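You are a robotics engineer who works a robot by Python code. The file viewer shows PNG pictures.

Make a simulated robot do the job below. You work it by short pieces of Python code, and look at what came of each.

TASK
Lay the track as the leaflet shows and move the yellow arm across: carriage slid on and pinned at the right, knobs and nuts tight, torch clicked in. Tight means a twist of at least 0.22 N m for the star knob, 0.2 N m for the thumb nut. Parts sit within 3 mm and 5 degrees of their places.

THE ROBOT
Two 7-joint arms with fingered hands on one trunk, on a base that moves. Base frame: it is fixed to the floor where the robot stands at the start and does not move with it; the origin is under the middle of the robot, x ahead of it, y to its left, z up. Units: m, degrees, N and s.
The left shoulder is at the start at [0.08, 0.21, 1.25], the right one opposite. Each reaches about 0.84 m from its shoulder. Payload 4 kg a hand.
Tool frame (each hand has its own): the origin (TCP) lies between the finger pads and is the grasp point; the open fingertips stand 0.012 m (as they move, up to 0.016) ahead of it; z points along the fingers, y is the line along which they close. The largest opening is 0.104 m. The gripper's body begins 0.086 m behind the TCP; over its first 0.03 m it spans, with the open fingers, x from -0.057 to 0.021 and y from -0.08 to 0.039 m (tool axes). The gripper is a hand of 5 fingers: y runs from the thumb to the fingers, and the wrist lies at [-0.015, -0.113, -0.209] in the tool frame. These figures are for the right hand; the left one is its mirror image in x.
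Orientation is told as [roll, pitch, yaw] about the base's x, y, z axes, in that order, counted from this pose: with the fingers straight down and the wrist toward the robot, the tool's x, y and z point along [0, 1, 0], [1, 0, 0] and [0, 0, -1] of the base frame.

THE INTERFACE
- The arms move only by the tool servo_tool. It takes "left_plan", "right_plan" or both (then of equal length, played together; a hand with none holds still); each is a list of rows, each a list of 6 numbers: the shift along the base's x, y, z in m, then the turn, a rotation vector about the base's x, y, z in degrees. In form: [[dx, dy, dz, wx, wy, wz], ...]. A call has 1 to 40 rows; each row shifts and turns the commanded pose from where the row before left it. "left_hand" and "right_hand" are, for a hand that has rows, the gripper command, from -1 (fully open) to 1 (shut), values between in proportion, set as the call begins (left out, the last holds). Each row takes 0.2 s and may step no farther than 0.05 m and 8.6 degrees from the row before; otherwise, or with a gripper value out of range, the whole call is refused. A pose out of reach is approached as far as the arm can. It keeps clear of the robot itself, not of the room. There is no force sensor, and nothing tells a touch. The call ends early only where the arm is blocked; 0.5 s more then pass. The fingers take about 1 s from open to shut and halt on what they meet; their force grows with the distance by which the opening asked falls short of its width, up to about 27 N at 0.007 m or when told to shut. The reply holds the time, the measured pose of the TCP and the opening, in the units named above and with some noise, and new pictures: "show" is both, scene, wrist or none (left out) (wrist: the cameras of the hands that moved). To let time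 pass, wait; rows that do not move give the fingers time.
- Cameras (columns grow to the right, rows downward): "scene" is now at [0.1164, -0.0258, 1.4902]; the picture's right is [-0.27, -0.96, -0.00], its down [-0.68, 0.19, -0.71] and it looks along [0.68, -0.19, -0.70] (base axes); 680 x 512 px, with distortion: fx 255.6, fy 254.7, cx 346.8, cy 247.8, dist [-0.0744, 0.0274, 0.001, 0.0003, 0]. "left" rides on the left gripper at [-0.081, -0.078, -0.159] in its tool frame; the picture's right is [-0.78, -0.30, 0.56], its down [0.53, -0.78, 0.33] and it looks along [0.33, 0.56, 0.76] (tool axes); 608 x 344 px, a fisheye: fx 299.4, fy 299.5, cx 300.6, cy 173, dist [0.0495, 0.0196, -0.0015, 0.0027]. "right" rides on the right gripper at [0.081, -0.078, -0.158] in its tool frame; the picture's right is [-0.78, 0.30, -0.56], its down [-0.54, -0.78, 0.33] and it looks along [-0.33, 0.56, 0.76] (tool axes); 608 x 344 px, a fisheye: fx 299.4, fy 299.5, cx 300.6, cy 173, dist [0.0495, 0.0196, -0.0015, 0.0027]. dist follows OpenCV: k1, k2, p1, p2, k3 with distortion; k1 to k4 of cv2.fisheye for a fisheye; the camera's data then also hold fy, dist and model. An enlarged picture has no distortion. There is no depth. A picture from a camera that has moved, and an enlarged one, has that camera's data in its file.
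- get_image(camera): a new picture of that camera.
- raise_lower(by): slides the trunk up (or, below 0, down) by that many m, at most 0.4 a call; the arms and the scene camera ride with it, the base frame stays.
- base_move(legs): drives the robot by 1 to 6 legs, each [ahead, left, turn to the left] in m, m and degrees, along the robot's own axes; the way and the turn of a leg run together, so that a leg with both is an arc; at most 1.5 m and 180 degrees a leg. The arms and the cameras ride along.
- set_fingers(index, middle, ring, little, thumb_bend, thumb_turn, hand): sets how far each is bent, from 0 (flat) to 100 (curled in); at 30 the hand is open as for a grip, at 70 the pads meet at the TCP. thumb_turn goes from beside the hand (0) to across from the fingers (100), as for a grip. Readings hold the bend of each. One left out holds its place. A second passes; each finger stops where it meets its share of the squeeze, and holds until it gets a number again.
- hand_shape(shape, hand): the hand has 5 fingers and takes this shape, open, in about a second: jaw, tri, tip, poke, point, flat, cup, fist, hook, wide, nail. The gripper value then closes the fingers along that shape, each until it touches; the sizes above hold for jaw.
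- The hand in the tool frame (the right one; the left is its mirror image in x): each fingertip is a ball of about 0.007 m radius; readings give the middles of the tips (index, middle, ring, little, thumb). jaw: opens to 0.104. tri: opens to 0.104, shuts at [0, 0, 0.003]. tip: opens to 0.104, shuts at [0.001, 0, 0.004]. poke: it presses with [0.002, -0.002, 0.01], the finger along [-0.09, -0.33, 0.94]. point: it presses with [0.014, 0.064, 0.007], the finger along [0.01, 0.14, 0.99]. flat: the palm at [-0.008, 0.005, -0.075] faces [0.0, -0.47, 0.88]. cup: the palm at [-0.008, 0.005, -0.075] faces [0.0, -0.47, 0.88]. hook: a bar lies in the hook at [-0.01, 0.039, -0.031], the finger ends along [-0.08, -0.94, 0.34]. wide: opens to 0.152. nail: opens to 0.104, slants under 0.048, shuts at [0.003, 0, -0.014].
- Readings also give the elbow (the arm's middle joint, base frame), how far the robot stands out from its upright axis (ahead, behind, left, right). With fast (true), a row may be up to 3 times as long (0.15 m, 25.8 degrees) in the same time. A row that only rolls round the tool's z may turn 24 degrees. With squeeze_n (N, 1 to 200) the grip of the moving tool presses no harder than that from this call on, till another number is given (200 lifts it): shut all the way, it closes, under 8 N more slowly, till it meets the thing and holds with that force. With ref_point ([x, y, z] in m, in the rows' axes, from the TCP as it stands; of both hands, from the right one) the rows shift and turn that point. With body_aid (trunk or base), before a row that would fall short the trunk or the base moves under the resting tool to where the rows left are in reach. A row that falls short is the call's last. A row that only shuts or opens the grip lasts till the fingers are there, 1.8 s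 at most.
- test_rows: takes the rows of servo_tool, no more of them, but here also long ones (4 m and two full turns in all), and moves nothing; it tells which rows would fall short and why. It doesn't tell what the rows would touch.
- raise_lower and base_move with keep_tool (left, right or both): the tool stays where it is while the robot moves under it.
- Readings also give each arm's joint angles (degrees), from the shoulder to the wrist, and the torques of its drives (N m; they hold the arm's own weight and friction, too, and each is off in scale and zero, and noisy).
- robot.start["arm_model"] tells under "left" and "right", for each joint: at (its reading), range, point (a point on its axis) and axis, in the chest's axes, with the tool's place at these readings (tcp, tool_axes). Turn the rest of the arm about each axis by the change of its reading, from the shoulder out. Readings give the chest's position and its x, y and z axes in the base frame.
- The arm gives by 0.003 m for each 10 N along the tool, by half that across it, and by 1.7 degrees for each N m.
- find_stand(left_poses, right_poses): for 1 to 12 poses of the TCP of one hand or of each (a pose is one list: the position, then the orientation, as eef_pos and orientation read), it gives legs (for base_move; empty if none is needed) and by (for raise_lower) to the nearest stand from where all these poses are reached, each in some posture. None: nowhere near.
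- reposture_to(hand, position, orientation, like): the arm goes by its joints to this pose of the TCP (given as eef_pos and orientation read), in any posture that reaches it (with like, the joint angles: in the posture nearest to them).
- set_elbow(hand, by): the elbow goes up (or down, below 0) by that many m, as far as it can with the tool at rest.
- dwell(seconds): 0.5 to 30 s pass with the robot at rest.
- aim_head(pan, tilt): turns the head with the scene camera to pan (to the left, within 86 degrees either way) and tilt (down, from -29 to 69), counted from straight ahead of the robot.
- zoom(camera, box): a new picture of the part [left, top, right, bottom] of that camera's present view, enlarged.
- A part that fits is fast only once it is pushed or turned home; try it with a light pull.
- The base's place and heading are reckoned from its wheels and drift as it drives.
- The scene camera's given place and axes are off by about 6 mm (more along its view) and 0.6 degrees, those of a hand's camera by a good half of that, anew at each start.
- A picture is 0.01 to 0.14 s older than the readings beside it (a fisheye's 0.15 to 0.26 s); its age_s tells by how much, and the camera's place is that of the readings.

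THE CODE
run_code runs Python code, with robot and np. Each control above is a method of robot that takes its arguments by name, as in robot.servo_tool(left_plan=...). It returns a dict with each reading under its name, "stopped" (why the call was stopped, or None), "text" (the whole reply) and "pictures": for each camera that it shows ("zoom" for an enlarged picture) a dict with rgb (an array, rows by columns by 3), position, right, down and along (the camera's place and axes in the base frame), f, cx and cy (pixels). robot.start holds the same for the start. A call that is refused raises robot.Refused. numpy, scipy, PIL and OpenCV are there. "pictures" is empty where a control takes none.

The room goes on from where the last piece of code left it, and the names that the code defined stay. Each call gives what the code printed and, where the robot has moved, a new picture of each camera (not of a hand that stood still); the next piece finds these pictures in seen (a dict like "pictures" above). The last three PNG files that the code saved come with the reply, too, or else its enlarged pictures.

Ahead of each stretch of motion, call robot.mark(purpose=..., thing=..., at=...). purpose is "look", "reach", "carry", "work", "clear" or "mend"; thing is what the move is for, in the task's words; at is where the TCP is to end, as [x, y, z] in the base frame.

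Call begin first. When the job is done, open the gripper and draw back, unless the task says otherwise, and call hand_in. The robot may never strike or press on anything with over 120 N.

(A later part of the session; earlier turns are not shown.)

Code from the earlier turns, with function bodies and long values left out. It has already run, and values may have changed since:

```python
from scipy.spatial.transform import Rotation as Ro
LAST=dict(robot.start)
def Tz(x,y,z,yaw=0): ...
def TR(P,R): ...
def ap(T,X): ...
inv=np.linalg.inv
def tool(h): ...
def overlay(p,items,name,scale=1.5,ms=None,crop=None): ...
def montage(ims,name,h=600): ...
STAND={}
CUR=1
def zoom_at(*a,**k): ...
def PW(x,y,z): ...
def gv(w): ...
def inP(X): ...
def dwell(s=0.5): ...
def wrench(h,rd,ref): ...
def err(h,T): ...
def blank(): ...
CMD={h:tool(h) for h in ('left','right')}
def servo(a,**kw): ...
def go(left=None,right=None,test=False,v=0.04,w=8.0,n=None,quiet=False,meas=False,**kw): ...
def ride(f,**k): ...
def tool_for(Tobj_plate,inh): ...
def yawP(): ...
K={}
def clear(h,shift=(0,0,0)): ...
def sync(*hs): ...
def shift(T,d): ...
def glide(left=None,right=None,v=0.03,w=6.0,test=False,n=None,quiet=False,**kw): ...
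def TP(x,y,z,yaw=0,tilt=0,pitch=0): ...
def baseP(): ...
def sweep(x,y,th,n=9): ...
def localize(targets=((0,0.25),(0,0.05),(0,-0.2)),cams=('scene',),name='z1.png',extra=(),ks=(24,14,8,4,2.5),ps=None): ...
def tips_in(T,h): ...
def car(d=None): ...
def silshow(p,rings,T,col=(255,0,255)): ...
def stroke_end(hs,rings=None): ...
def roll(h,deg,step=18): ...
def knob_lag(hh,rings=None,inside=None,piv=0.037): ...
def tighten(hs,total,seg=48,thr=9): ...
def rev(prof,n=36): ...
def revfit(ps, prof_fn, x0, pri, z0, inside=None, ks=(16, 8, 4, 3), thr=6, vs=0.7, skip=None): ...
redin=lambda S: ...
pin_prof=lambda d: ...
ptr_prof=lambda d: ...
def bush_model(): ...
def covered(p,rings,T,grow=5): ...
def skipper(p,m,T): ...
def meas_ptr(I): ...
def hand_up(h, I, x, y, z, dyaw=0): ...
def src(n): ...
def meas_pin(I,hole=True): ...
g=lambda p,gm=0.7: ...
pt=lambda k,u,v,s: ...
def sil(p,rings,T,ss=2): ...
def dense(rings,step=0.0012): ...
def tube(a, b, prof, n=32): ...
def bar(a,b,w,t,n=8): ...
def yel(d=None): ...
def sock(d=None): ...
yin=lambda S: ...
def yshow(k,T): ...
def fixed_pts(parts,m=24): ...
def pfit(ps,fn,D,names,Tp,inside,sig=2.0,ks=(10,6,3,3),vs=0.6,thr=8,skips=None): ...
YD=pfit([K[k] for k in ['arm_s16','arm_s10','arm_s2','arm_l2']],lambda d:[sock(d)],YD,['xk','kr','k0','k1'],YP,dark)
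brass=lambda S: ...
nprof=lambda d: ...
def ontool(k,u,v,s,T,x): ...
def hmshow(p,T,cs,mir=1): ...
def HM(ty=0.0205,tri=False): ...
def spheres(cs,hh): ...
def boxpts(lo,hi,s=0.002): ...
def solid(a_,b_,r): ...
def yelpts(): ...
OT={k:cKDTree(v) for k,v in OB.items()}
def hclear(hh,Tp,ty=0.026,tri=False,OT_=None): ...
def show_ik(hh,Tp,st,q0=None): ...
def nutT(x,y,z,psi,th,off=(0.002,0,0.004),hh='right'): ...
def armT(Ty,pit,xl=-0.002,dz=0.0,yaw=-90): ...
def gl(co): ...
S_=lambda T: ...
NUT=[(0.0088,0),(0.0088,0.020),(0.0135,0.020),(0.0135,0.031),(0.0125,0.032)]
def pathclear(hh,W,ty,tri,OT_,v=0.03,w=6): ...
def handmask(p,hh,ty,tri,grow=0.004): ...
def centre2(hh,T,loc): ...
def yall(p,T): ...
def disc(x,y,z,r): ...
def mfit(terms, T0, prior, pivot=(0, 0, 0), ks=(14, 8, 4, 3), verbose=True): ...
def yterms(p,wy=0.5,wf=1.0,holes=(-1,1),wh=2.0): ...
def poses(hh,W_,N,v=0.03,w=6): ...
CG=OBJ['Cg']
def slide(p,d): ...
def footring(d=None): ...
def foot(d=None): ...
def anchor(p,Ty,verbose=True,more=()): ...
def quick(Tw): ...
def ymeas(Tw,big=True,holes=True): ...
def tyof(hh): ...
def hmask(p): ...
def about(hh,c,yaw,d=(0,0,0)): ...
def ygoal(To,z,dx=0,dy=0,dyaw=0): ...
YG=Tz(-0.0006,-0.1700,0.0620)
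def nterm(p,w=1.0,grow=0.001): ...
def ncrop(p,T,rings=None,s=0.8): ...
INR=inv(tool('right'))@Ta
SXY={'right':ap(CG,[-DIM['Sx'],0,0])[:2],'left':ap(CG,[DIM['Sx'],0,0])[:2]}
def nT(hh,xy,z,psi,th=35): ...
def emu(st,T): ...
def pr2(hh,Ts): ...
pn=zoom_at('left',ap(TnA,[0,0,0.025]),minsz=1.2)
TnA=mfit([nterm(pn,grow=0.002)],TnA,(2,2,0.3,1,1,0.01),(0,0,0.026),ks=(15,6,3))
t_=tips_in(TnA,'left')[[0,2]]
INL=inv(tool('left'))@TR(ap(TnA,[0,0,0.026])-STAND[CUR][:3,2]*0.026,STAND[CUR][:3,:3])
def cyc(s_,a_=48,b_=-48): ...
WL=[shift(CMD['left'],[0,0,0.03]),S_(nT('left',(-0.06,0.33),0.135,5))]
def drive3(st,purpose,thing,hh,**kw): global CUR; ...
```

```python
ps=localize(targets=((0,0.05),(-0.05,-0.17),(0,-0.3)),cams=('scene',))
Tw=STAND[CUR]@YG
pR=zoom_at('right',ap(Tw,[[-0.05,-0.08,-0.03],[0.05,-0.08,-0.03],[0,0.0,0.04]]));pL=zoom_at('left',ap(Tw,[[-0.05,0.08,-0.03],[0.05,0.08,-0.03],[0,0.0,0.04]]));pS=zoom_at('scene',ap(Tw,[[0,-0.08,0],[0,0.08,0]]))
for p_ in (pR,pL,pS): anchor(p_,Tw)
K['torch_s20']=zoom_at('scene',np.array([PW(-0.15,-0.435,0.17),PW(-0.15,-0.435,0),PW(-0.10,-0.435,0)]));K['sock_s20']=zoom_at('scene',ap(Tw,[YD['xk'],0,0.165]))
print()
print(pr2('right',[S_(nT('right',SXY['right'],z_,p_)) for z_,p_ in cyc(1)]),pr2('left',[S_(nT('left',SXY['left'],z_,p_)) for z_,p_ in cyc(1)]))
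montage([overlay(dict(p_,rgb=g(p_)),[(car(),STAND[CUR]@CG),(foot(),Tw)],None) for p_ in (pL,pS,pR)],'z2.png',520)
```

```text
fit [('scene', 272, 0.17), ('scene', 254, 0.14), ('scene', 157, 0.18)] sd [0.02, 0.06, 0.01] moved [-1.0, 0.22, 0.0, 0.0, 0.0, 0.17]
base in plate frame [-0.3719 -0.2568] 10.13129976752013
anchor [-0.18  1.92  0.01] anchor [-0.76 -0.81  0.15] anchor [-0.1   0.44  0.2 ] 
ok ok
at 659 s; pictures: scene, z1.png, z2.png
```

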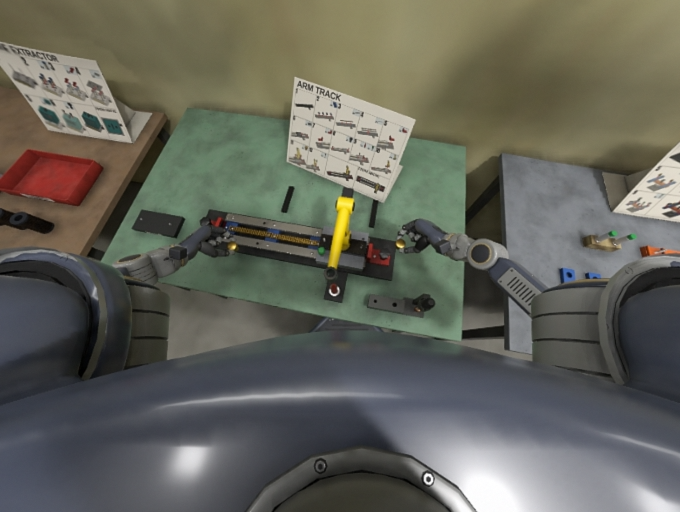

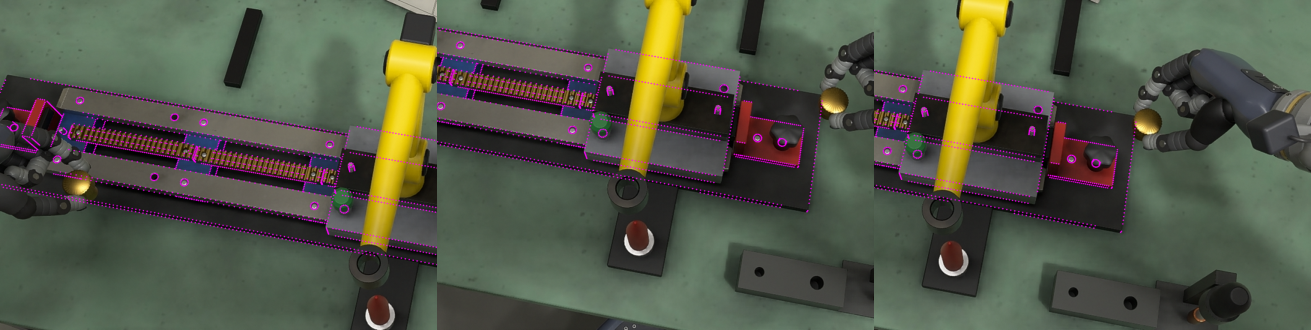

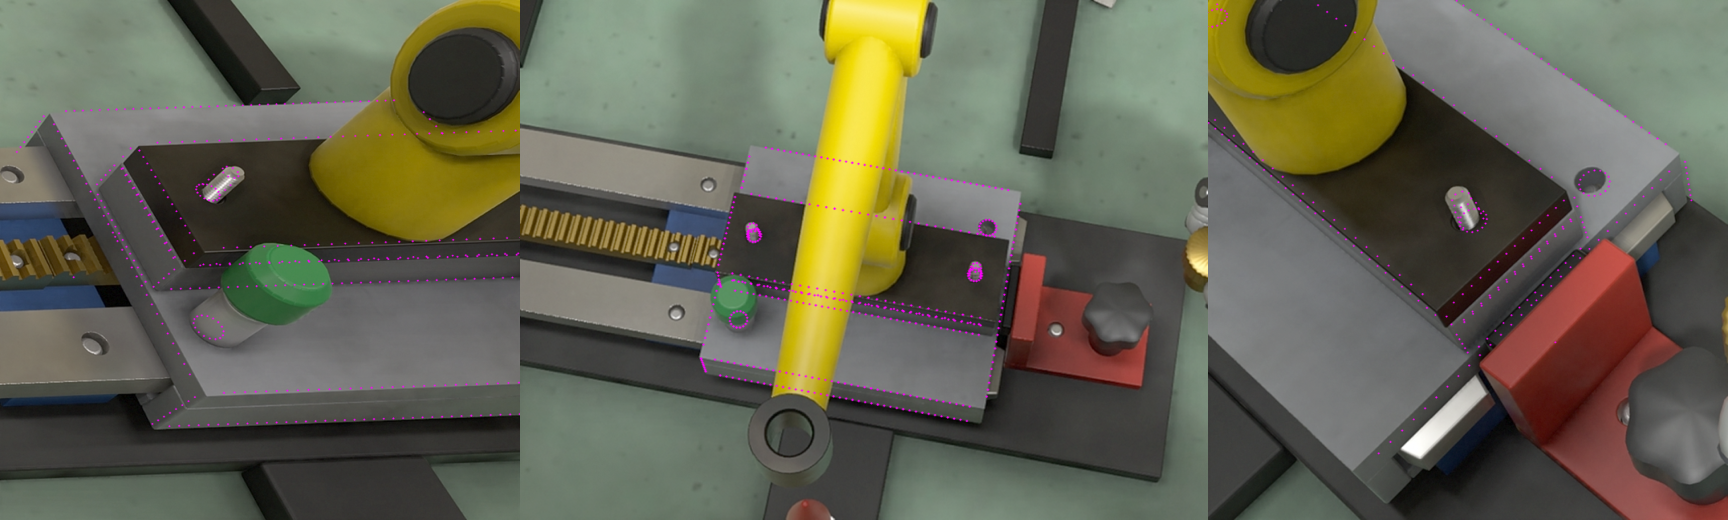

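```python
INS={'left':INL,'right':INR};SS={'left':1,'right':-1};STOP_=0.0827
def nut_tool(hh,xy,zb,psi):
    # tool pose that holds the nut upright with its base at (xy,zb) and the pinch turned to psi
    To=nT(hh,(0,0),0,psi)@INS[hh];a_=np.degrees(np.arctan2(To[1,0],To[0,0]));return tool_for(Tz(xy[0],xy[1],zb,a_),INS[hh])
WR=[nut_tool('right',SXY['right']+[0,-0.03],0.102,35),nut_tool('right',SXY['right'],0.089,42)]
WL=[nut_tool('left',SXY['left']+[-0.01,0.06],0.108,30),nut_tool('left',SXY['left'],0.089,42)]
print(pathclear('right',WR,0.0185,False,OT),pathclear('left',WL,0.0185,False,OT))
robot.mark(purpose='carry',thing='thumb nuts',at=WL[-1][:3,3].tolist())
def nmeas(hh,T0,prior=(1.5,1.5,1,3,3,0.01),upd_=True):
    Tw=STAND[CUR]@YG;s_=SS[hh];more=[(T0,[('occ',(-0.015,-0.015,0),(0.015,0.015,0.033))])]
    pa=zoom_at(hh,np.r_[ap(Tw,[[-0.05,s_*0.075,-0.02],[0.03,s_*0.075,-0.02],[0,s_*0.02,0.0]]),ap(T0,[[0,0,0.03]])]);pz=zoom_at('scene',ap(T0,[0,0,0.01]))
    pa,_=anchor(pa,Tw,more=more);pz,_=anchor(pz,Tw,more=more)
    cov=lambda p_:np.maximum(nterm(p_)[3],covered(p_,yel()+[sock()],Tw,2)*(p_['cam']=='scene'))
    T=mfit([(p_,rev(NUT),brass,cov(p_),1.0,6) for p_ in(pa,pz)],T0,prior,(0,0,0.026),ks=(14,7,4,3));To=inv(STAND[CUR])@T
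    print(hh,'base off',((To[:2,3]-SXY[hh])*1000).round(2),'z',round(To[2,3]*1000,2),'lean',np.degrees(To[:2,2]).round(1),'tips',tips_in(T,hh)[[0,2]].mean(0).round(1))
    return T,To,[ncrop(pa,T,s=1.1),ncrop(pz,T,s=1.1)]
if glide(left=WL,right=WR,v=0.025,w=6):
    dwell();NT={};ims=[]
    for hh in('left','right'):
        T,To,im=nmeas(hh,tool(hh)@INS[hh]);NT[hh]=(T,To);ims+=im
    montage(ims,'z1.png',450)
```

```text
(np.float64(9.7), 'mid', 'yel') (np.float64(10.6), 'ttip', 'yel')
left 14 rows t 663.1 err [-0.41, 0.03, 0.21, -0.06, 0.22, -0.27] w 0.023 q [84.5, 32.0, -146.2, 99.1, -33.0, -52.2, 129.4] elbow [-0.361, 0.138, 0.354]
right 14 rows t 663.1 err [0.73, -1.83, 0.38, 0.08, 0.11, -0.37] w 0.0235 q [-98.8, -26.4, 68.9, 84.6, 71.3, -46.4, -17.7] elbow [-0.232, -0.585, 0.332]
anchor [-0.71 -2.    0.11] anchor [0.22 0.5  0.1 ] mfit [(39, 0.5)] moved [-0.21  1.23  0.13 -0.09 -1.13  0.  ]
left base off [-0.69  1.23] z 89.63 lean [-0.8 -0.5] tips [-1.8 -2.  25.2]
anchor [-0.11  1.34 -0.  ] anchor [-0.11  0.39  0.14] mfit [(39, 0.7), (35, 0.5)] moved [ 0.52 -0.71 -1.91 -0.27  2.81 -0.  ]
right base off [ 0.32 -2.93] z 87.6 lean [2.6 1.2] tips [-0.6  1.5 26. ]
at 664 s; pictures: scene, right, left, z1.png
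```

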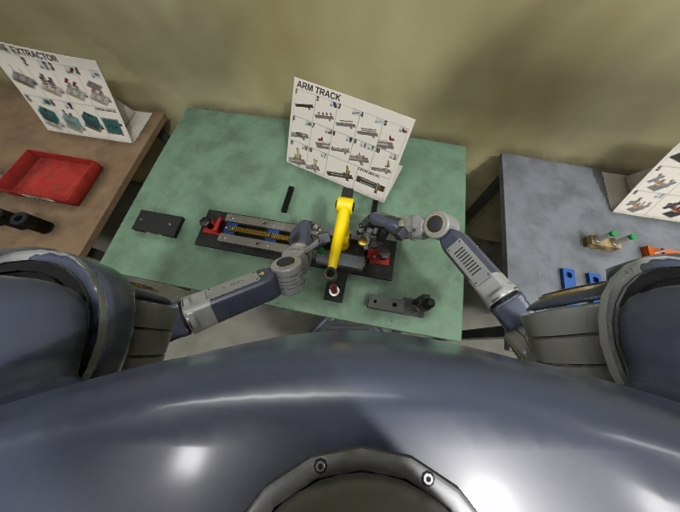

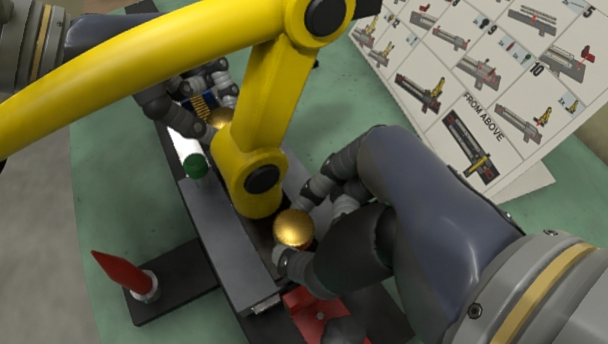

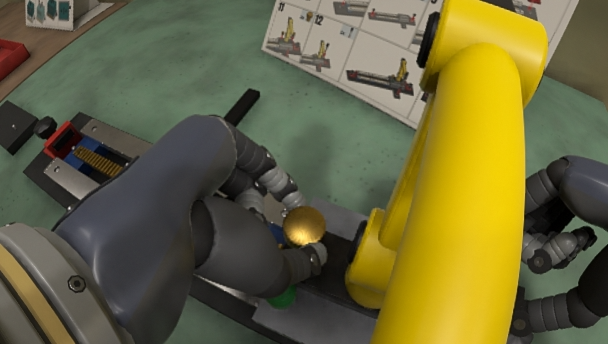

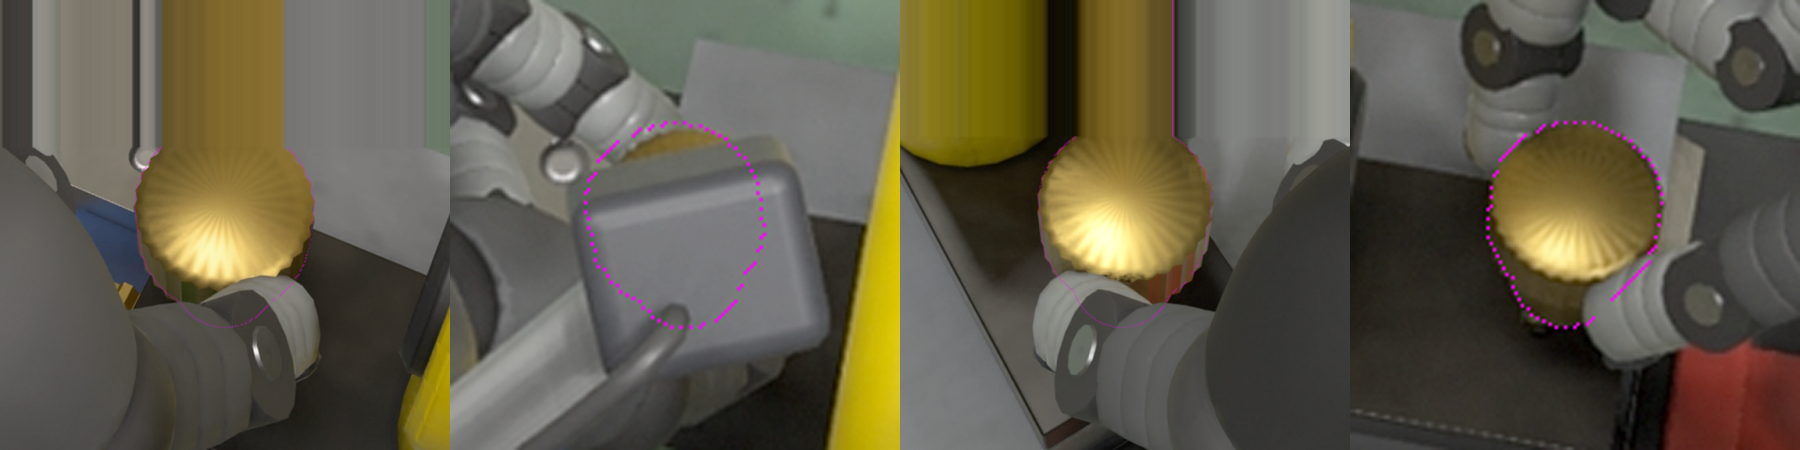

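```python
def anchor2(p,more=()):
    # the carriage, the foot and the column together
    Tw=STAND[CUR]@YG;hm=np.maximum(hmask(p),0)
    for T_ in more: hm=np.maximum(hm,covered(p,rev(NUT),T_,4))
    p1,d=anchor(p,Tw,verbose=False,more=[(T_,[('occ',(-0.015,-0.015,0),(0.015,0.015,0.033))]) for T_ in more])
    T=mfit([(p1,yel(),yin,hm,1.0,8)],Tw,(2,2,0.3,0.01,0.01,0.01),ks=(8,4,3),verbose=False)
    print('anchor',(d@STAND[CUR][:3,:3]*1000).round(2),'arm seen off',((T[:3,3]-Tw[:3,3])@STAND[CUR][:3,:3]*1000).round(2))
    return p1,d
Tw=STAND[CUR]@YG;ims=[]
for hh in('left','right'):
    s_=SS[hh];T0=tool(hh)@INS[hh]
    pa=zoom_at(hh,np.r_[ap(Tw,[[-0.065,s_*0.075,-0.02],[0.065,s_*0.075,-0.02],[0.065,s_*0.03,-0.02],[-0.065,s_*0.0,-0.02],[0,0,0.05]])])
    p1,d=anchor2(pa,[T0])
    ims.append(overlay(dict(p1,rgb=silshow(dict(p1,rgb=g(p1,0.6)),yel(),Tw,(0,255,255))),[(car(),STAND[CUR]@CG),(foot(),Tw)],None))
montage(ims,'z1.png',850)
```

```text
anchor [-0.61  0.01 -0.02] arm seen off [-0.32  0.56  0.18]
anchor [-0.29  1.44  0.  ] arm seen off [-0.49  0.75  0.22]
at 664 s; pictures: z1.png
```

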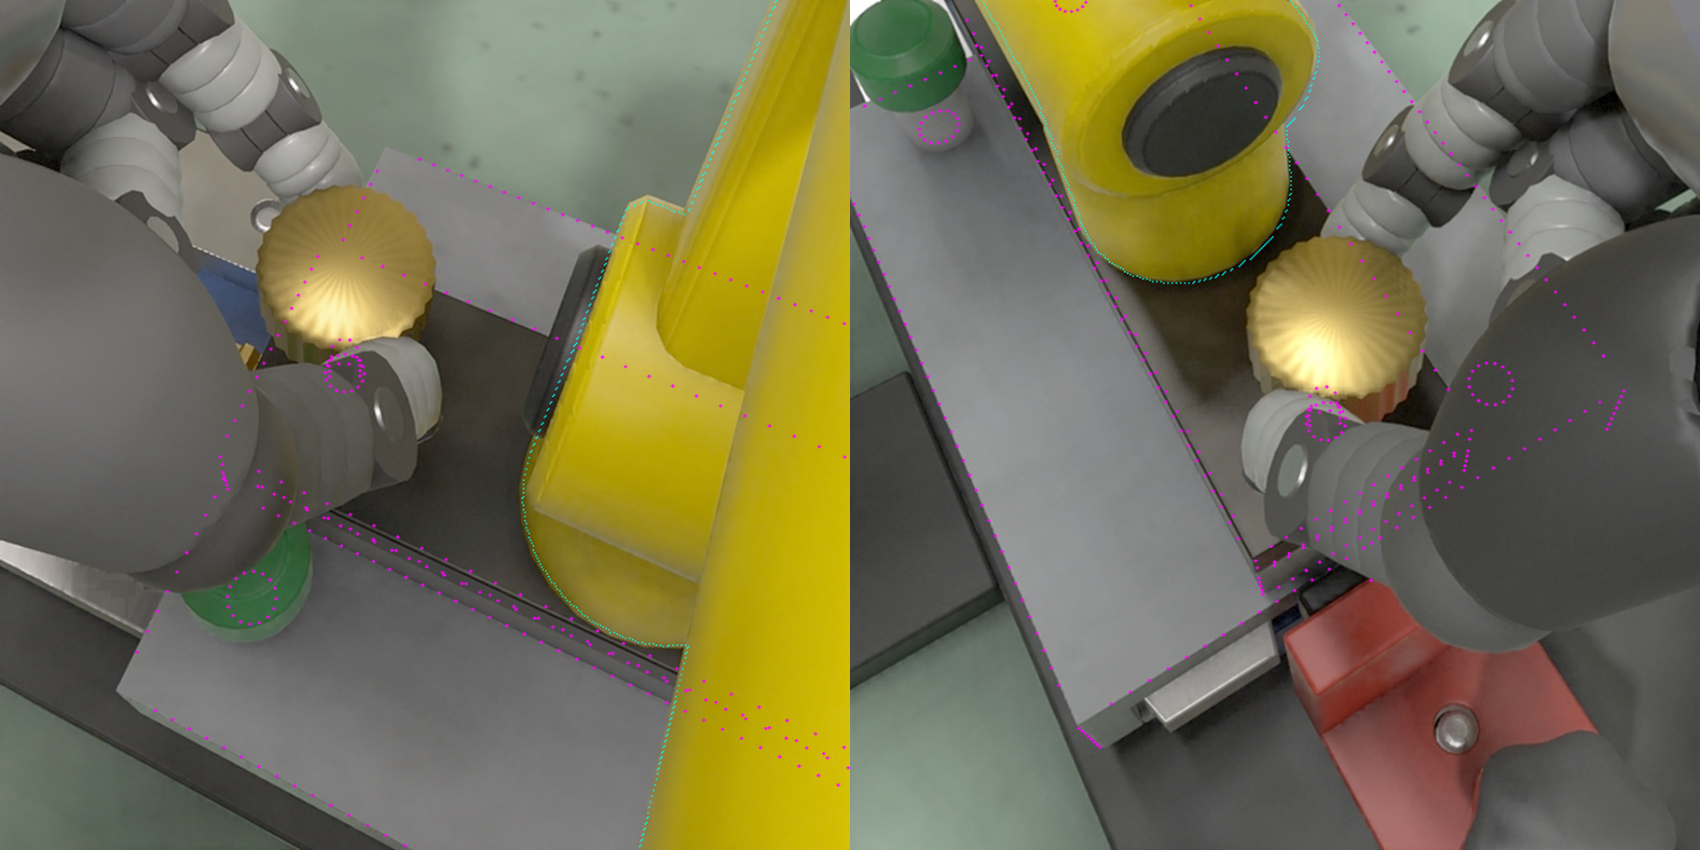

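```python
def nmeas(hh,T0,prior=(1.5,1.5,0.6,2,2,0.01),inhand=True,scene=True):
    Tw=STAND[CUR]@YG;s_=SS[hh];more=[(T0,[('occ',(-0.015,-0.015,0),(0.015,0.015,0.033))])]
    pa=zoom_at(hh,ap(Tw,[[-0.065,s_*0.075,-0.02],[0.065,s_*0.075,-0.02],[0.065,s_*0.03,-0.02],[-0.065,s_*0.0,-0.02],[0,0,0.05]]));_,d=anchor(pa,Tw,more=more)
    pn=slide(zoom_at(hh,ap(T0,[0,0,0.022]),minsz=1.2),d)
    if inhand: T0=TR(T0[:3,3]-d,T0[:3,:3])
    def hm(p_,dd):
        q_=slide(p_,-dd) if p_['cam']==hh else p_
        return np.maximum(*[handmask(q_,h2,tyof(h2),False,0.001) for h2 in('left','right')])
    terms=[(pn,rev(NUT),brass,hm(pn,d),1.0,6)];pv=[pn]
    if scene:
        pz=zoom_at('scene',ap(T0,[0,0,0.01]));pz,_=anchor(pz,Tw,more=more);terms+=[(pz,rev(NUT),brass,np.maximum(hm(pz,d),covered(pz,yel()+[sock()],Tw,2)),0.7,6)];pv+=[pz]
    T=mfit(terms,T0,prior,(0,0,0.026),ks=(14,7,4,3),verbose=False);To=inv(STAND[CUR])@T;Th=TR(T[:3,3]+d,T[:3,:3])
    print('\n ',hh,'base off',((To[:2,3]-SXY[hh])*1000).round(2),'head off',((ap(To,[0,0,0.026])[:2]-SXY[hh])*1000).round(2),'z',round(To[2,3]*1000,2),'lean',np.degrees(To[:2,2]).round(1),'tips',tips_in(Th,hh)[[0,2]].mean(0).round(1))
    return Th,To,[ncrop(p_,T,s=0.8) for p_ in pv]
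ims=[]
for hh in('left','right'):
    T,To,im=nmeas(hh,tool(hh)@INS[hh]);NT[hh]=(T,To);ims+=im
montage(ims,'z1.png',450)
```

```text
anchor [-0.62 -2.    0.09] anchor [0.22 0.53 0.08] 
  left base off [-1.17  1.2 ] head off [-1.16  1.03] z 89.49 lean [ 0.  -0.4] tips [-0.2 -0.7 25.2]
anchor [-0.29  1.44  0.  ] anchor [-0.11  0.35  0.14] 
  right base off [ 0.7  -2.83] head off [ 1.4  -3.18] z 88.84 lean [ 1.6 -0.8] tips [-0.4  0.8 24.8]
at 664 s; pictures: z1.png
```

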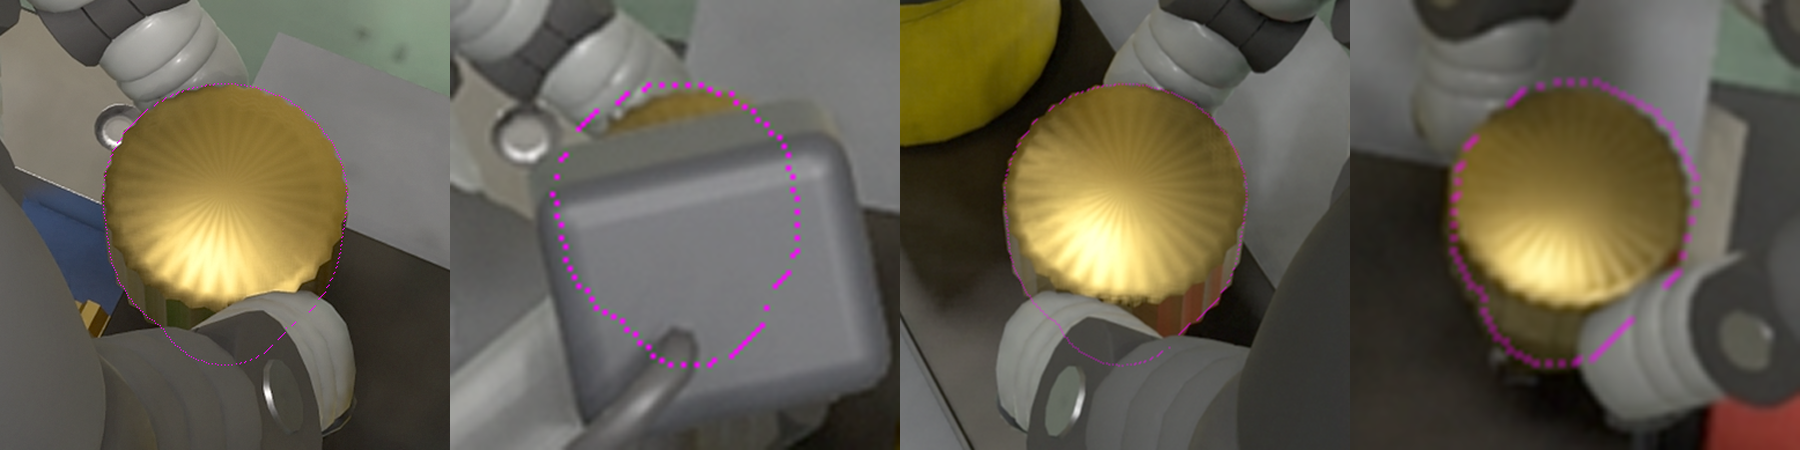

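```python
YG=Tz(-0.0010,-0.1694,0.0621)
def anchorY(p):
    Tw=STAND[CUR]@YG;T=mfit([(p,yel(),yin,hmask(p),1.0,8)],Tw,(2.5,2.5,0.15,0.01,0.01,0.01),ks=(14,8,4,3),verbose=False);d=T[:3,3]-Tw[:3,3]
    print('anchor',(d@STAND[CUR][:3,:3]*1000).round(2),end=' ');return slide(p,d),d
def nmeas(hh,T0,prior=(1.5,1.5,0.6,2,2,0.01),inhand=True,scene=True):
    Tw=STAND[CUR]@YG;s_=SS[hh];more=[(T0,[('occ',(-0.015,-0.015,0),(0.015,0.015,0.033))])]
    pa=zoom_at(hh,ap(Tw,[[-0.03,s_*0.075,0.0],[0.03,s_*0.075,0.0],[0.03,s_*0.0,0.0],[-0.035,s_*0.0,0.0],[0,0,0.07]]));_,d=anchorY(pa)
    pn=slide(zoom_at(hh,ap(T0,[0,0,0.022]),minsz=1.2),d)
    if inhand: T0=TR(T0[:3,3]-d,T0[:3,:3])
    def hm(p_,dd):
        q_=slide(p_,-dd) if p_['cam']==hh else p_
        return np.maximum(*[handmask(q_,h2,tyof(h2),False,0.001) for h2 in('left','right')])
    terms=[(pn,rev(NUT),brass,hm(pn,d),1.0,6)];pv=[pn]
    if scene:
        pz=zoom_at('scene',ap(T0,[0,0,0.01]));pz,_=anchor(pz,Tw,more=more);terms+=[(pz,rev(NUT),brass,np.maximum(hm(pz,d),covered(pz,yel()+[sock()],Tw,2)),1.0,6)];pv+=[pz]
    T=mfit(terms,T0,prior,(0,0,0.026),ks=(14,7,4,3),verbose=False);To=inv(STAND[CUR])@T;Th=TR(T[:3,3]+d,T[:3,:3])
    print('\n ',hh,'base off',((To[:2,3]-SXY[hh])*1000).round(2),'head off',((ap(To,[0,0,0.026])[:2]-SXY[hh])*1000).round(2),'z',round(To[2,3]*1000,2),'lean',np.degrees(To[:2,2]).round(1),'tips',tips_in(Th,hh)[[0,2]].mean(0).round(1))
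    return Th,To,[ncrop(p_,T,s=0.8) for p_ in pv]
def both_meas(hs=('left','right'),name='z1.png',**k):
    ims=[]
    for hh in hs:
        T,To,im=nmeas(hh,tool(hh)@INS[hh],**k);NT[hh]=(T,To);ims+=im
    if name: montage(ims,name,400)
both_meas(name=None)
Gs={hh:shift(CMD[hh],np.r_[SXY[hh]-(NT[hh][1][:2,3]+ap(NT[hh][1],[0,0,0.026])[:2])/2,0.0858-NT[hh][1][2,3]]) for hh in NT}
go(**Gs,v=0.0012);dwell();both_meas()
```

```text
anchor [-0.72 -0.5   0.05] anchor [0.22 0.51 0.09] 
  left base off [-0.91 -0.16] head off [-1.02 -0.43] z 89.46 lean [-0.2 -0.6] tips [-0.2 -0.7 25.4]
anchor [-0.41  1.46  0.1 ] anchor [-0.11  0.35  0.14] 
  right base off [ 0.38 -2.72] head off [ 1.56 -3.07] z 88.61 lean [ 2.6 -0.8] tips [-0.6  0.6 24.9]
left t 665.0 err [0.1, 1.3, -0.24, -0.12, 0.29, -0.27] w 0.022 q [84.4, 31.7, -145.9, 98.1, -33.3, -51.4, 129.6] elbow [-0.359, 0.139, 0.353]
right t 665.0 err [-0.48, -2.09, -0.51, 0.08, 0.11, -0.37] w 0.0235 q [-92.2, -19.0, 70.7, 84.1, 65.2, -52.8, -21.5] elbow [-0.255, -0.553, 0.319]
anchor [-0.71  0.35  0.12] anchor [0.21 0.52 0.08] 
  left base off [ 1.   -0.15] head off [1.63 0.1 ] z 85.26 lean [1.4 0.6] tips [-0.1 -0.8 25.2]
anchor [-1.15  1.13  0.09] anchor [-0.1   0.4   0.11] 
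  right base off [-0.52 -0.05] head off [ 0.22 -0.07] z 84.79 lean [ 1.6 -0. ] tips [-0.6  0.6 25. ]
at 666 s; pictures: scene, right, left, z1.png
```

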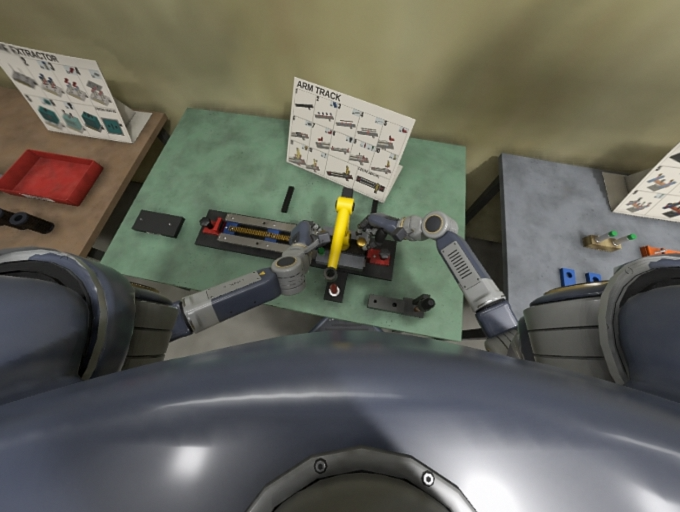

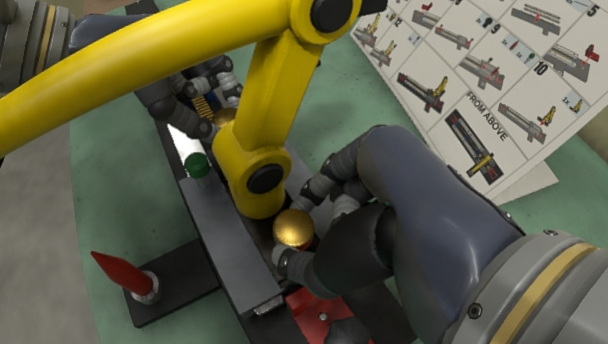

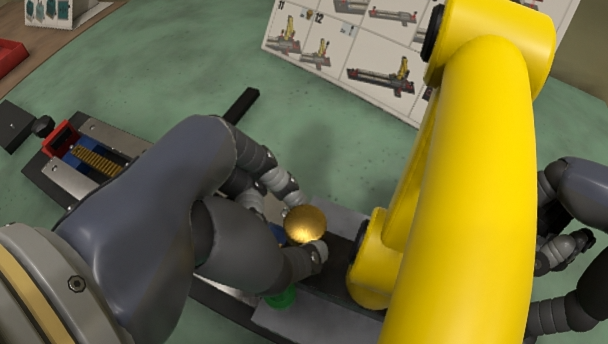

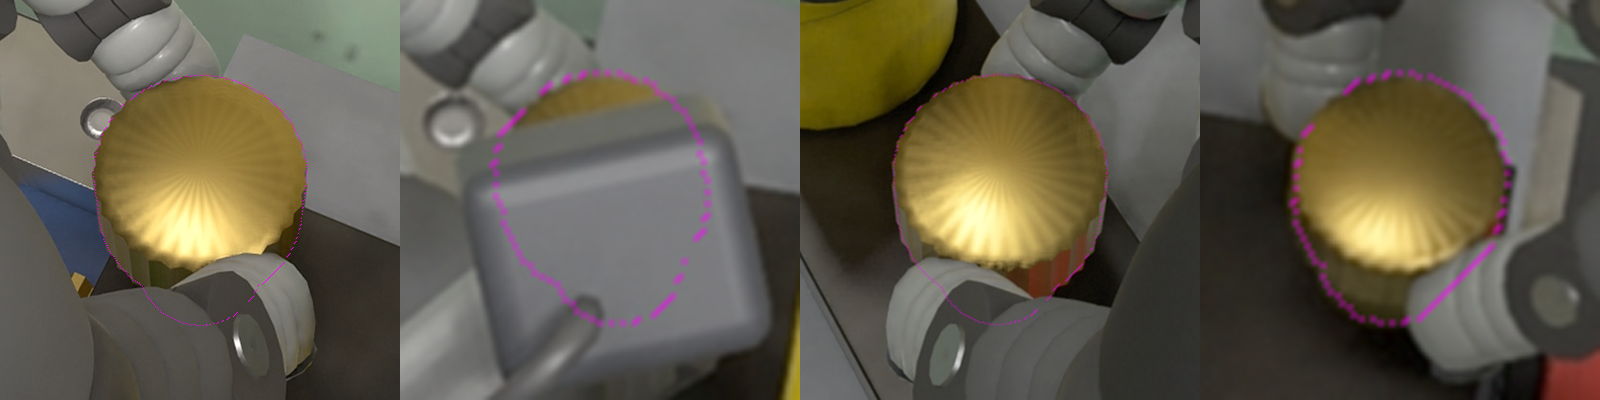

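```python
ref=LAST
go(left=[shift(CMD['left'],[-0.001,0,-0.001]),shift(CMD['left'],[-0.001,0,-0.007])],right=[shift(CMD['right'],[0.0001,0,-0.001]),shift(CMD['right'],[0.0001,0,-0.0065])],v=0.0015);dwell()
for hh in('left','right'): print(hh,wrench(hh,LAST,ref)[0].round(1),err(hh,CMD[hh]))
both_meas(prior=(1.5,1.5,1.0,3,3,0.01))
```

```text
left t 667.0 err [0.19, 0.25, 0.66, -0.07, 0.08, -0.17] w 0.0216 q [84.5, 31.3, -146.4, 96.8, -34.3, -50.8, 130.7] elbow [-0.356, 0.135, 0.352]
right t 667.0 err [-0.73, -2.57, 0.29, 0.22, 0.11, 0.13] w 0.0235 q [-90.2, -15.6, 72.5, 82.4, 63.3, -55.5, -24.9] elbow [-0.263, -0.532, 0.314]
left [ 0.8  0.9 -1.2] [ 0.23  0.15  0.66 -0.07  0.08 -0.17]
right [ 0.1 -1.3  0.8] [-0.64 -2.53  0.29  0.22  0.11  0.13]
anchor [-0.55 -0.7   0.09] anchor [0.05 0.49 0.12] 
  left base off [-0.94  0.13] head off [-0.17  0.22] z 79.5 lean [1.7 0.2] tips [ 0.7 -1.1 24.5]
anchor [-1.83  0.86  0.1 ] anchor [-0.07  0.5   0.13] 
  right base off [-0.08 -0.54] head off [ 0.72 -0.08] z 78.81 lean [1.8 1. ] tips [-0.6  0.6 25.2]
at 668 s; pictures: scene, right, left, z1.png
```

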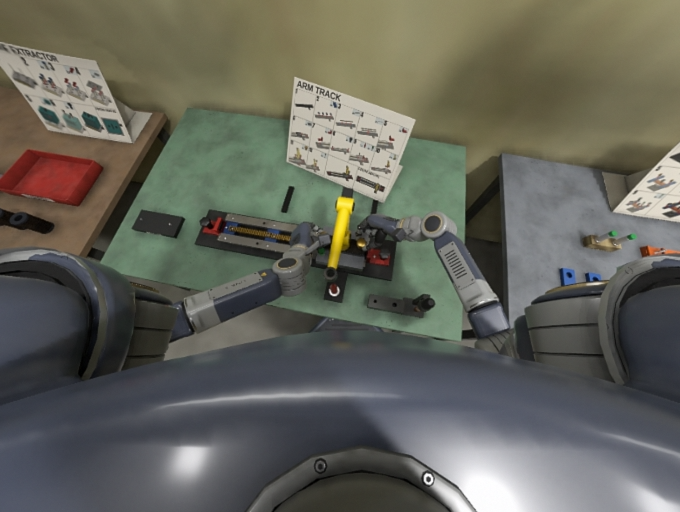

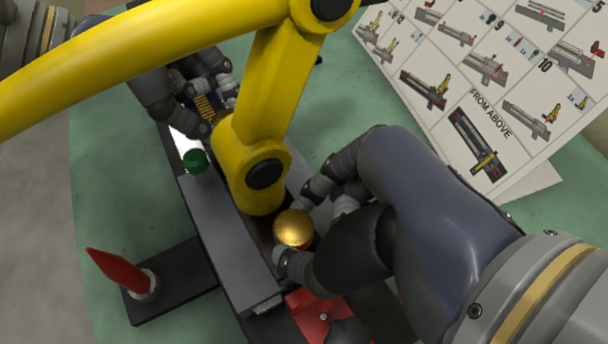

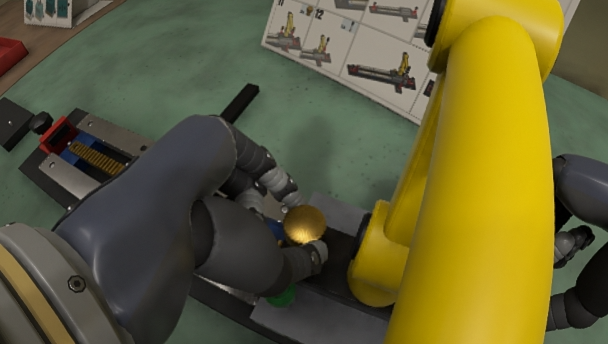

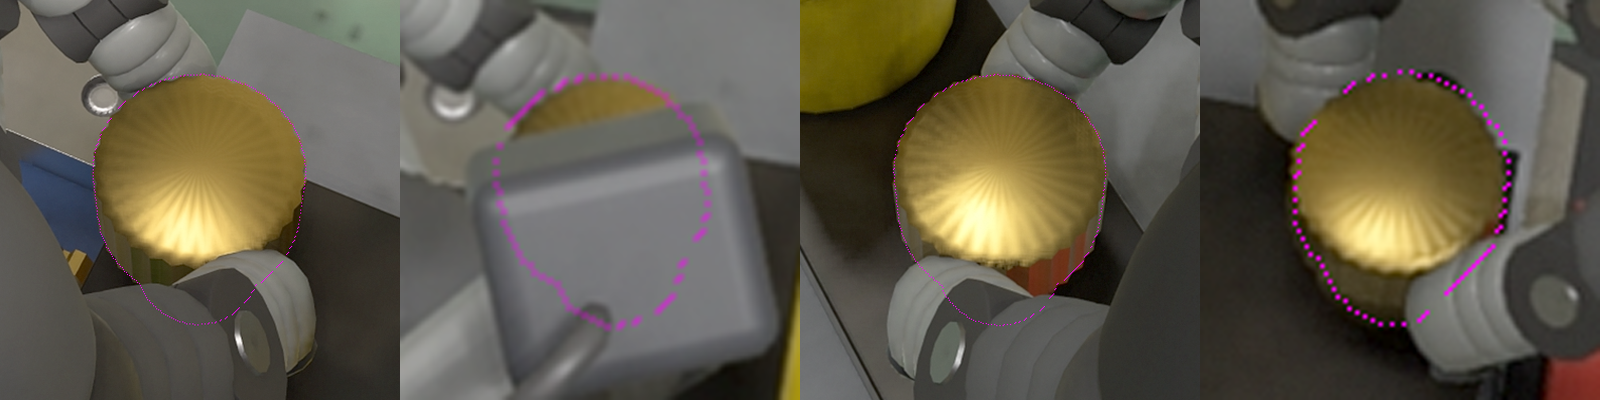

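```python
go(left=shift(CMD['left'],[0,0,-0.0062]),right=shift(CMD['right'],[0,0,-0.0055]),v=0.0015);dwell()
for hh in('left','right'): print(hh,wrench(hh,LAST,ref)[0].round(1),err(hh,CMD[hh]),LAST[hh+'_fingertips'][0],LAST[hh+'_fingertips'][4])
both_meas(prior=(1.5,1.5,1.0,3,3,0.01))
```

```text
left t 669.1 err [-0.1, 1.1, 1.86, -0.15, -0.13, -0.17] w 0.0221 q [84.5, 31.1, -146.5, 95.8, -35.0, -50.1, 131.7] elbow [-0.357, 0.136, 0.353]
right t 669.1 err [-0.29, -2.94, 1.39, 0.36, 0.1, -0.07] w 0.0239 q [-90.5, -15.2, 73.1, 81.4, 63.6, -55.4, -25.9] elbow [-0.261, -0.534, 0.311]
left [2.  1.4 5.5] [-0.1   1.1   1.86 -0.15 -0.13 -0.17] [-0.0002, 0.0195, 0.0041] [-0.0001, -0.0177, 0.0028]
right [ 1.2 -2.4  4.7] [-0.29 -2.94  1.39  0.36  0.1  -0.07] [0.0008, 0.0184, 0.002] [0.0013, -0.0176, 0.0028]
anchor [0. 0. 0.] anchor [0.05 0.47 0.14] 
  left base off [-1.59  0.63] head off [-1.2   0.72] z 74.9 lean [0.9 0.2] tips [ 0.3 -0.8 24.2]
anchor [-1.23  0.19  0.11] anchor [0.04 0.52 0.07] 
  right base off [ 0.88 -0.65] head off [ 0.24 -0.3 ] z 75.55 lean [-1.4  0.8] tips [-0.2  1.  24.1]
at 670 s; pictures: scene, right, left, z1.png
```

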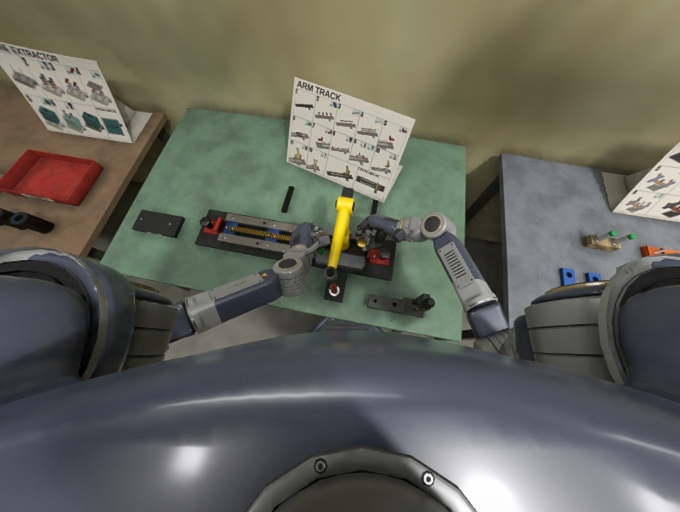

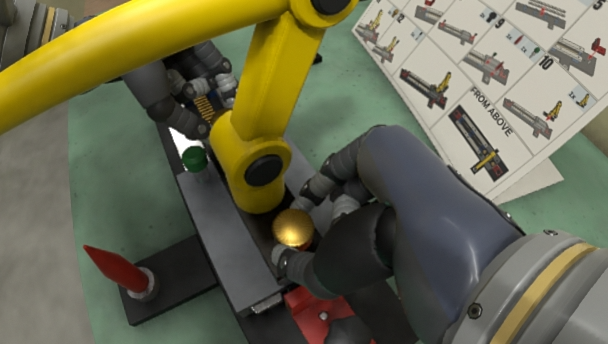

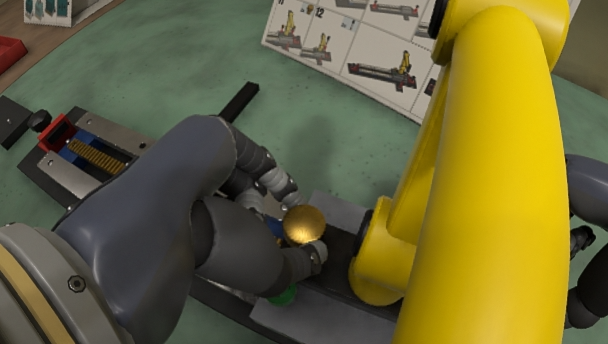

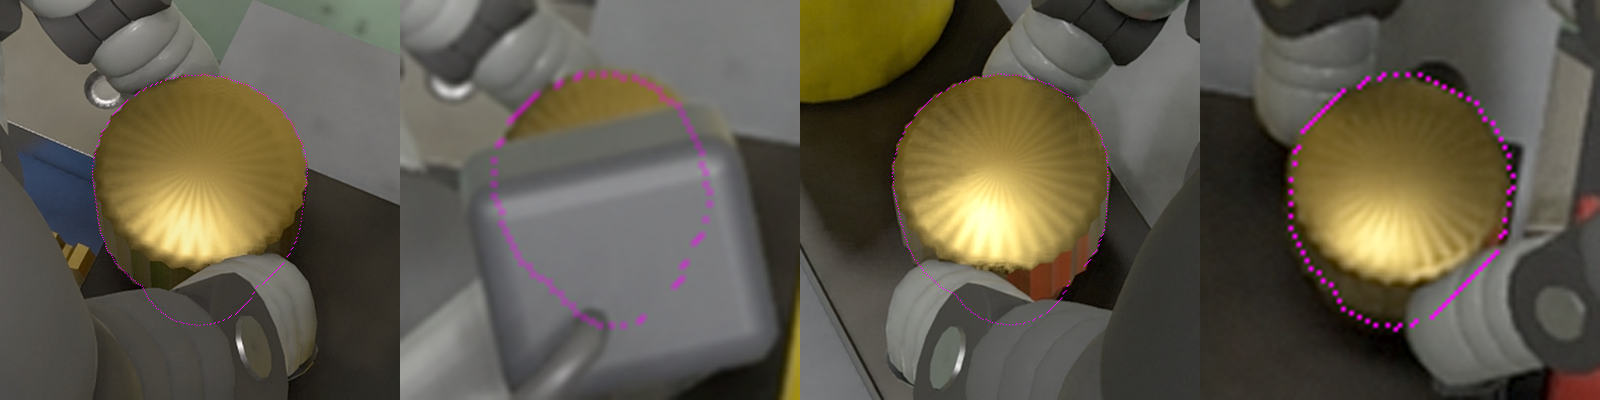

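```python
OFF=np.array([0,0,0.003])
def cmd_state(hh):
    T=inv(STAND[CUR])@CMD[hh];return ap(T,OFF),np.degrees(np.arctan2(T[1,1],T[0,1]))
def arc_rows(hh,c1,psi1,n,first=None):
    T0=inv(STAND[CUR])@CMD[hh];c0,psi0=cmd_state(hh);wt=np.ones(n);wt[0]=wt[-1]=0.5 if n>3 else 1;f=np.cumsum(wt)/wt.sum();Ts=[CMD[hh]]
    for f_ in f:
        R_=Ro.from_euler('z',(psi1-psi0)*f_,degrees=True).as_matrix()@T0[:3,:3];Ts.append(STAND[CUR]@TR(c0+(c1-c0)*f_-R_@OFF,R_))
    return [list(map(float,np.r_[b_[:3,3]-a_[:3,3],Ro.from_matrix(b_[:3,:3]@a_[:3,:3].T).as_rotvec(degrees=True)])) for a_,b_ in zip(Ts[:-1],Ts[1:])]
def arc(goal,pre=0,step=8.45,**kw):
    # goal: hand -> (centre, psi)
    span=max(abs(g_[1]-cmd_state(hh)[1]) for hh,g_ in goal.items());n=max(2,int(np.ceil(span/step+1)))
    a_={hh+'_plan':[[0.]*6]*pre+arc_rows(hh,g_[0],g_[1],n) for hh,g_ in goal.items()}
    t=robot.test_rows(**a_)
    if 'every row' not in t['text'] or 'would fall short' in t['text']: print(t['text'][:600]);return None
    return servo(a_,**kw)
def stat(hh):
    t=np.array(LAST[hh+'_fingertips'])[[0,4]]*1000
    return '%s psi %.0f err %s tips %s %s w %.4f q %s el %s'%(hh[0],cmd_state(hh)[1],err(hh,CMD[hh]).round(1).tolist(),t[0].round(1).tolist(),t[1].round(1).tolist(),LAST[hh+'_width'],np.round(LAST[hh+'_joint angles']).astype(int).tolist(),inP(LAST[hh+'_elbow']).round(2).tolist())
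HS=('left','right');CS={hh:cmd_state(hh)[0] for hh in HS};print(CS,[cmd_state(hh)[1] for hh in HS])
robot.mark(purpose='work',thing='thumb nuts',at=CMD['left'][:3,3].tolist())
CE={'left':CS['left']+[0,0,-0.0003],'right':CS['right']+[0,-0.001,-0.0003]}
r=arc({hh:(CE[hh],-47) for hh in HS})
if r:
    dwell()
    for hh in HS: print(stat(hh))
    both_meas(prior=(1.5,1.5,1.0,3,3,0.01))
```

```text
{'left': array([-0.002 , -0.1133,  0.0975]), 'right': array([-0.002 , -0.2251,  0.0972])} [np.float64(42.000685189108594), np.float64(41.999891731791145)]
l psi -47 err [-0.8, 1.4, 3.5, -0.4, 0.2, -0.2] tips [-0.2, 18.7, 2.7] [-0.9, -17.9, 3.2] w 0.0217 q [38, 63, -129, 62, -25, 40, 114] el [-0.16, 0.18, 0.48]
r psi -47 err [-0.2, 0.1, 1.3, -0.2, -0.3, -0.1] tips [1.1, 17.7, 2.5] [1.4, -17.4, 2.3] w 0.0245 q [18, -22, -51, 88, -69, -54, 129] el [-0.39, -0.44, 0.33]
anchor [-2.   -1.34  0.05] anchor [0.16 0.64 0.05] 
  left base off [1.96 1.97] head off [0.91 0.67] z 73.83 lean [-2.3 -2.9] tips [-0.8 -0.8 27.3]
anchor [-1.37  1.62 -0.03] anchor [-0.09  0.55  0.09] 
  right base off [0.41 0.15] head off [0.42 0.18] z 74.85 lean [0.  0.1] tips [-0.5  0.4 24.6]
at 673 s; pictures: scene, right, left, z1.png
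```

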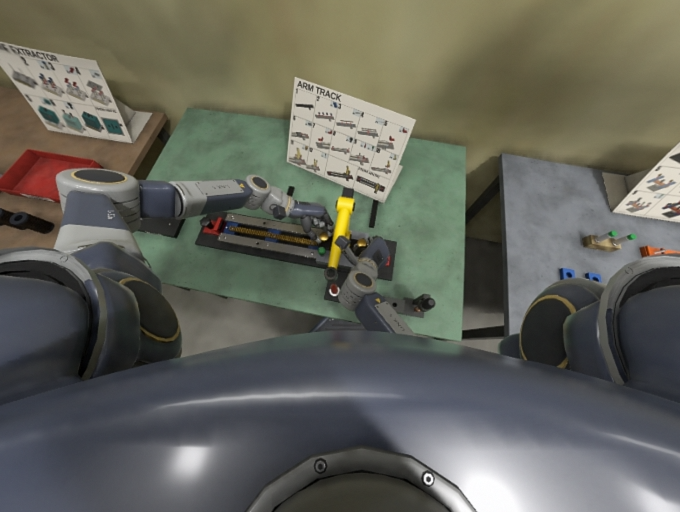

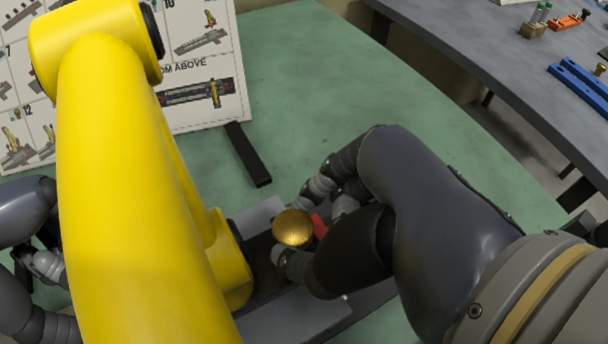

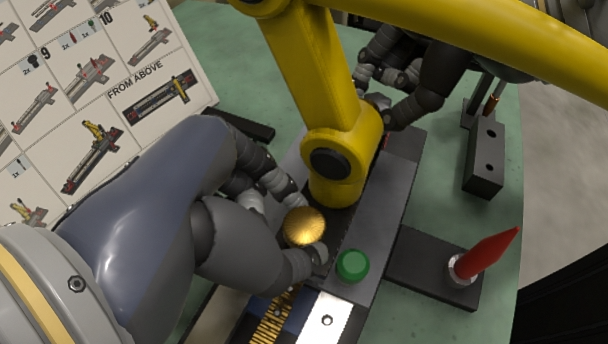

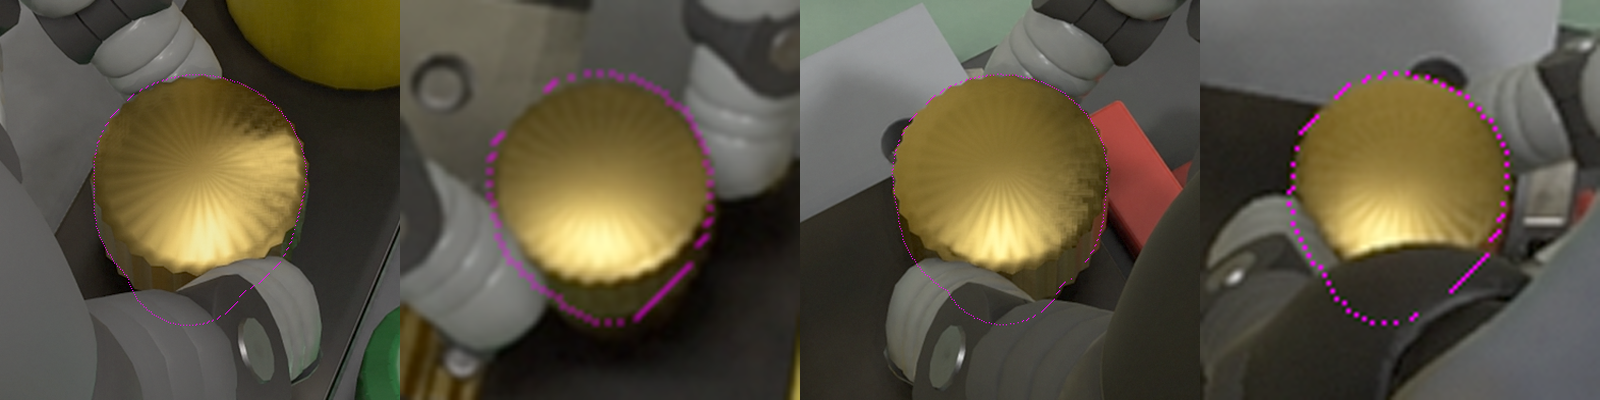

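```python
CS={'left':np.array([-0.002,-0.1133,0.1002]),'right':np.array([-0.002,-0.2255,0.1000])}
r=arc({hh:(CS[hh],48) for hh in HS},pre=1,left_hand=gv(0.036),right_hand=gv(0.036))
def nfree(hh,zb,show=True):
    # the nut on its stud against the open fingertips
    T0=STAND[CUR]@Tz(SXY[hh][0],SXY[hh][1],zb);pn=zoom_at(hh,ap(T0,[0,0,0.022]),minsz=1.2)
    T=mfit([(pn,rev(NUT),brass,handmask(pn,hh,tyof(hh),False,0.001),1.0,6)],T0,(2,2,0.3,0.05,0.05,0.01),(0,0,0.026),ks=(24,12,6,3),verbose=False)
    t=tips_in(T,hh)[[0,2]].mean(0);return T,t,ncrop(pn,T,s=1.0)
if r:
    dwell();ims=[]
    for hh in HS:
        T,t,im=nfree(hh,0.0747);print(stat(hh),'\n   tips on nut',t,clear(hh));ims.append(im)
    montage(ims,'z1.png',450)
```

```text
l psi 48 err [0.1, 0.2, -0.9, 0.1, 0.2, 0.0] tips [0.2, 24.6, 3.9] [-0.1, -27.2, 2.8] w 0.0374 q [82, 28, -147, 95, -36, -58, 136] el [-0.35, 0.13, 0.35] 
   tips on nut [-1.15 -2.35 24.15] {'upper': np.float64(0.3), 'fore': np.float64(0.012), 'hand': np.float64(-0.001), 'cam': np.float64(0.007), 'tips': np.float64(-0.024)}
r psi 48 err [-0.6, -1.9, 0.6, 0.1, 0.3, -0.4] tips [0.6, 24.8, 4.1] [1.2, -26.1, 2.7] w 0.0374 q [-101, -11, 89, 79, 60, -65, -32] el [-0.26, -0.51, 0.3] 
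   tips on nut [-2.35 -0.3  25.6 ] {'upper': np.float64(0.112), 'fore': np.float64(0.05), 'hand': np.float64(0.004), 'cam': np.float64(0.092), 'tips': np.float64(-0.024)}
at 677 s; pictures: scene, right, left, z1.png
```

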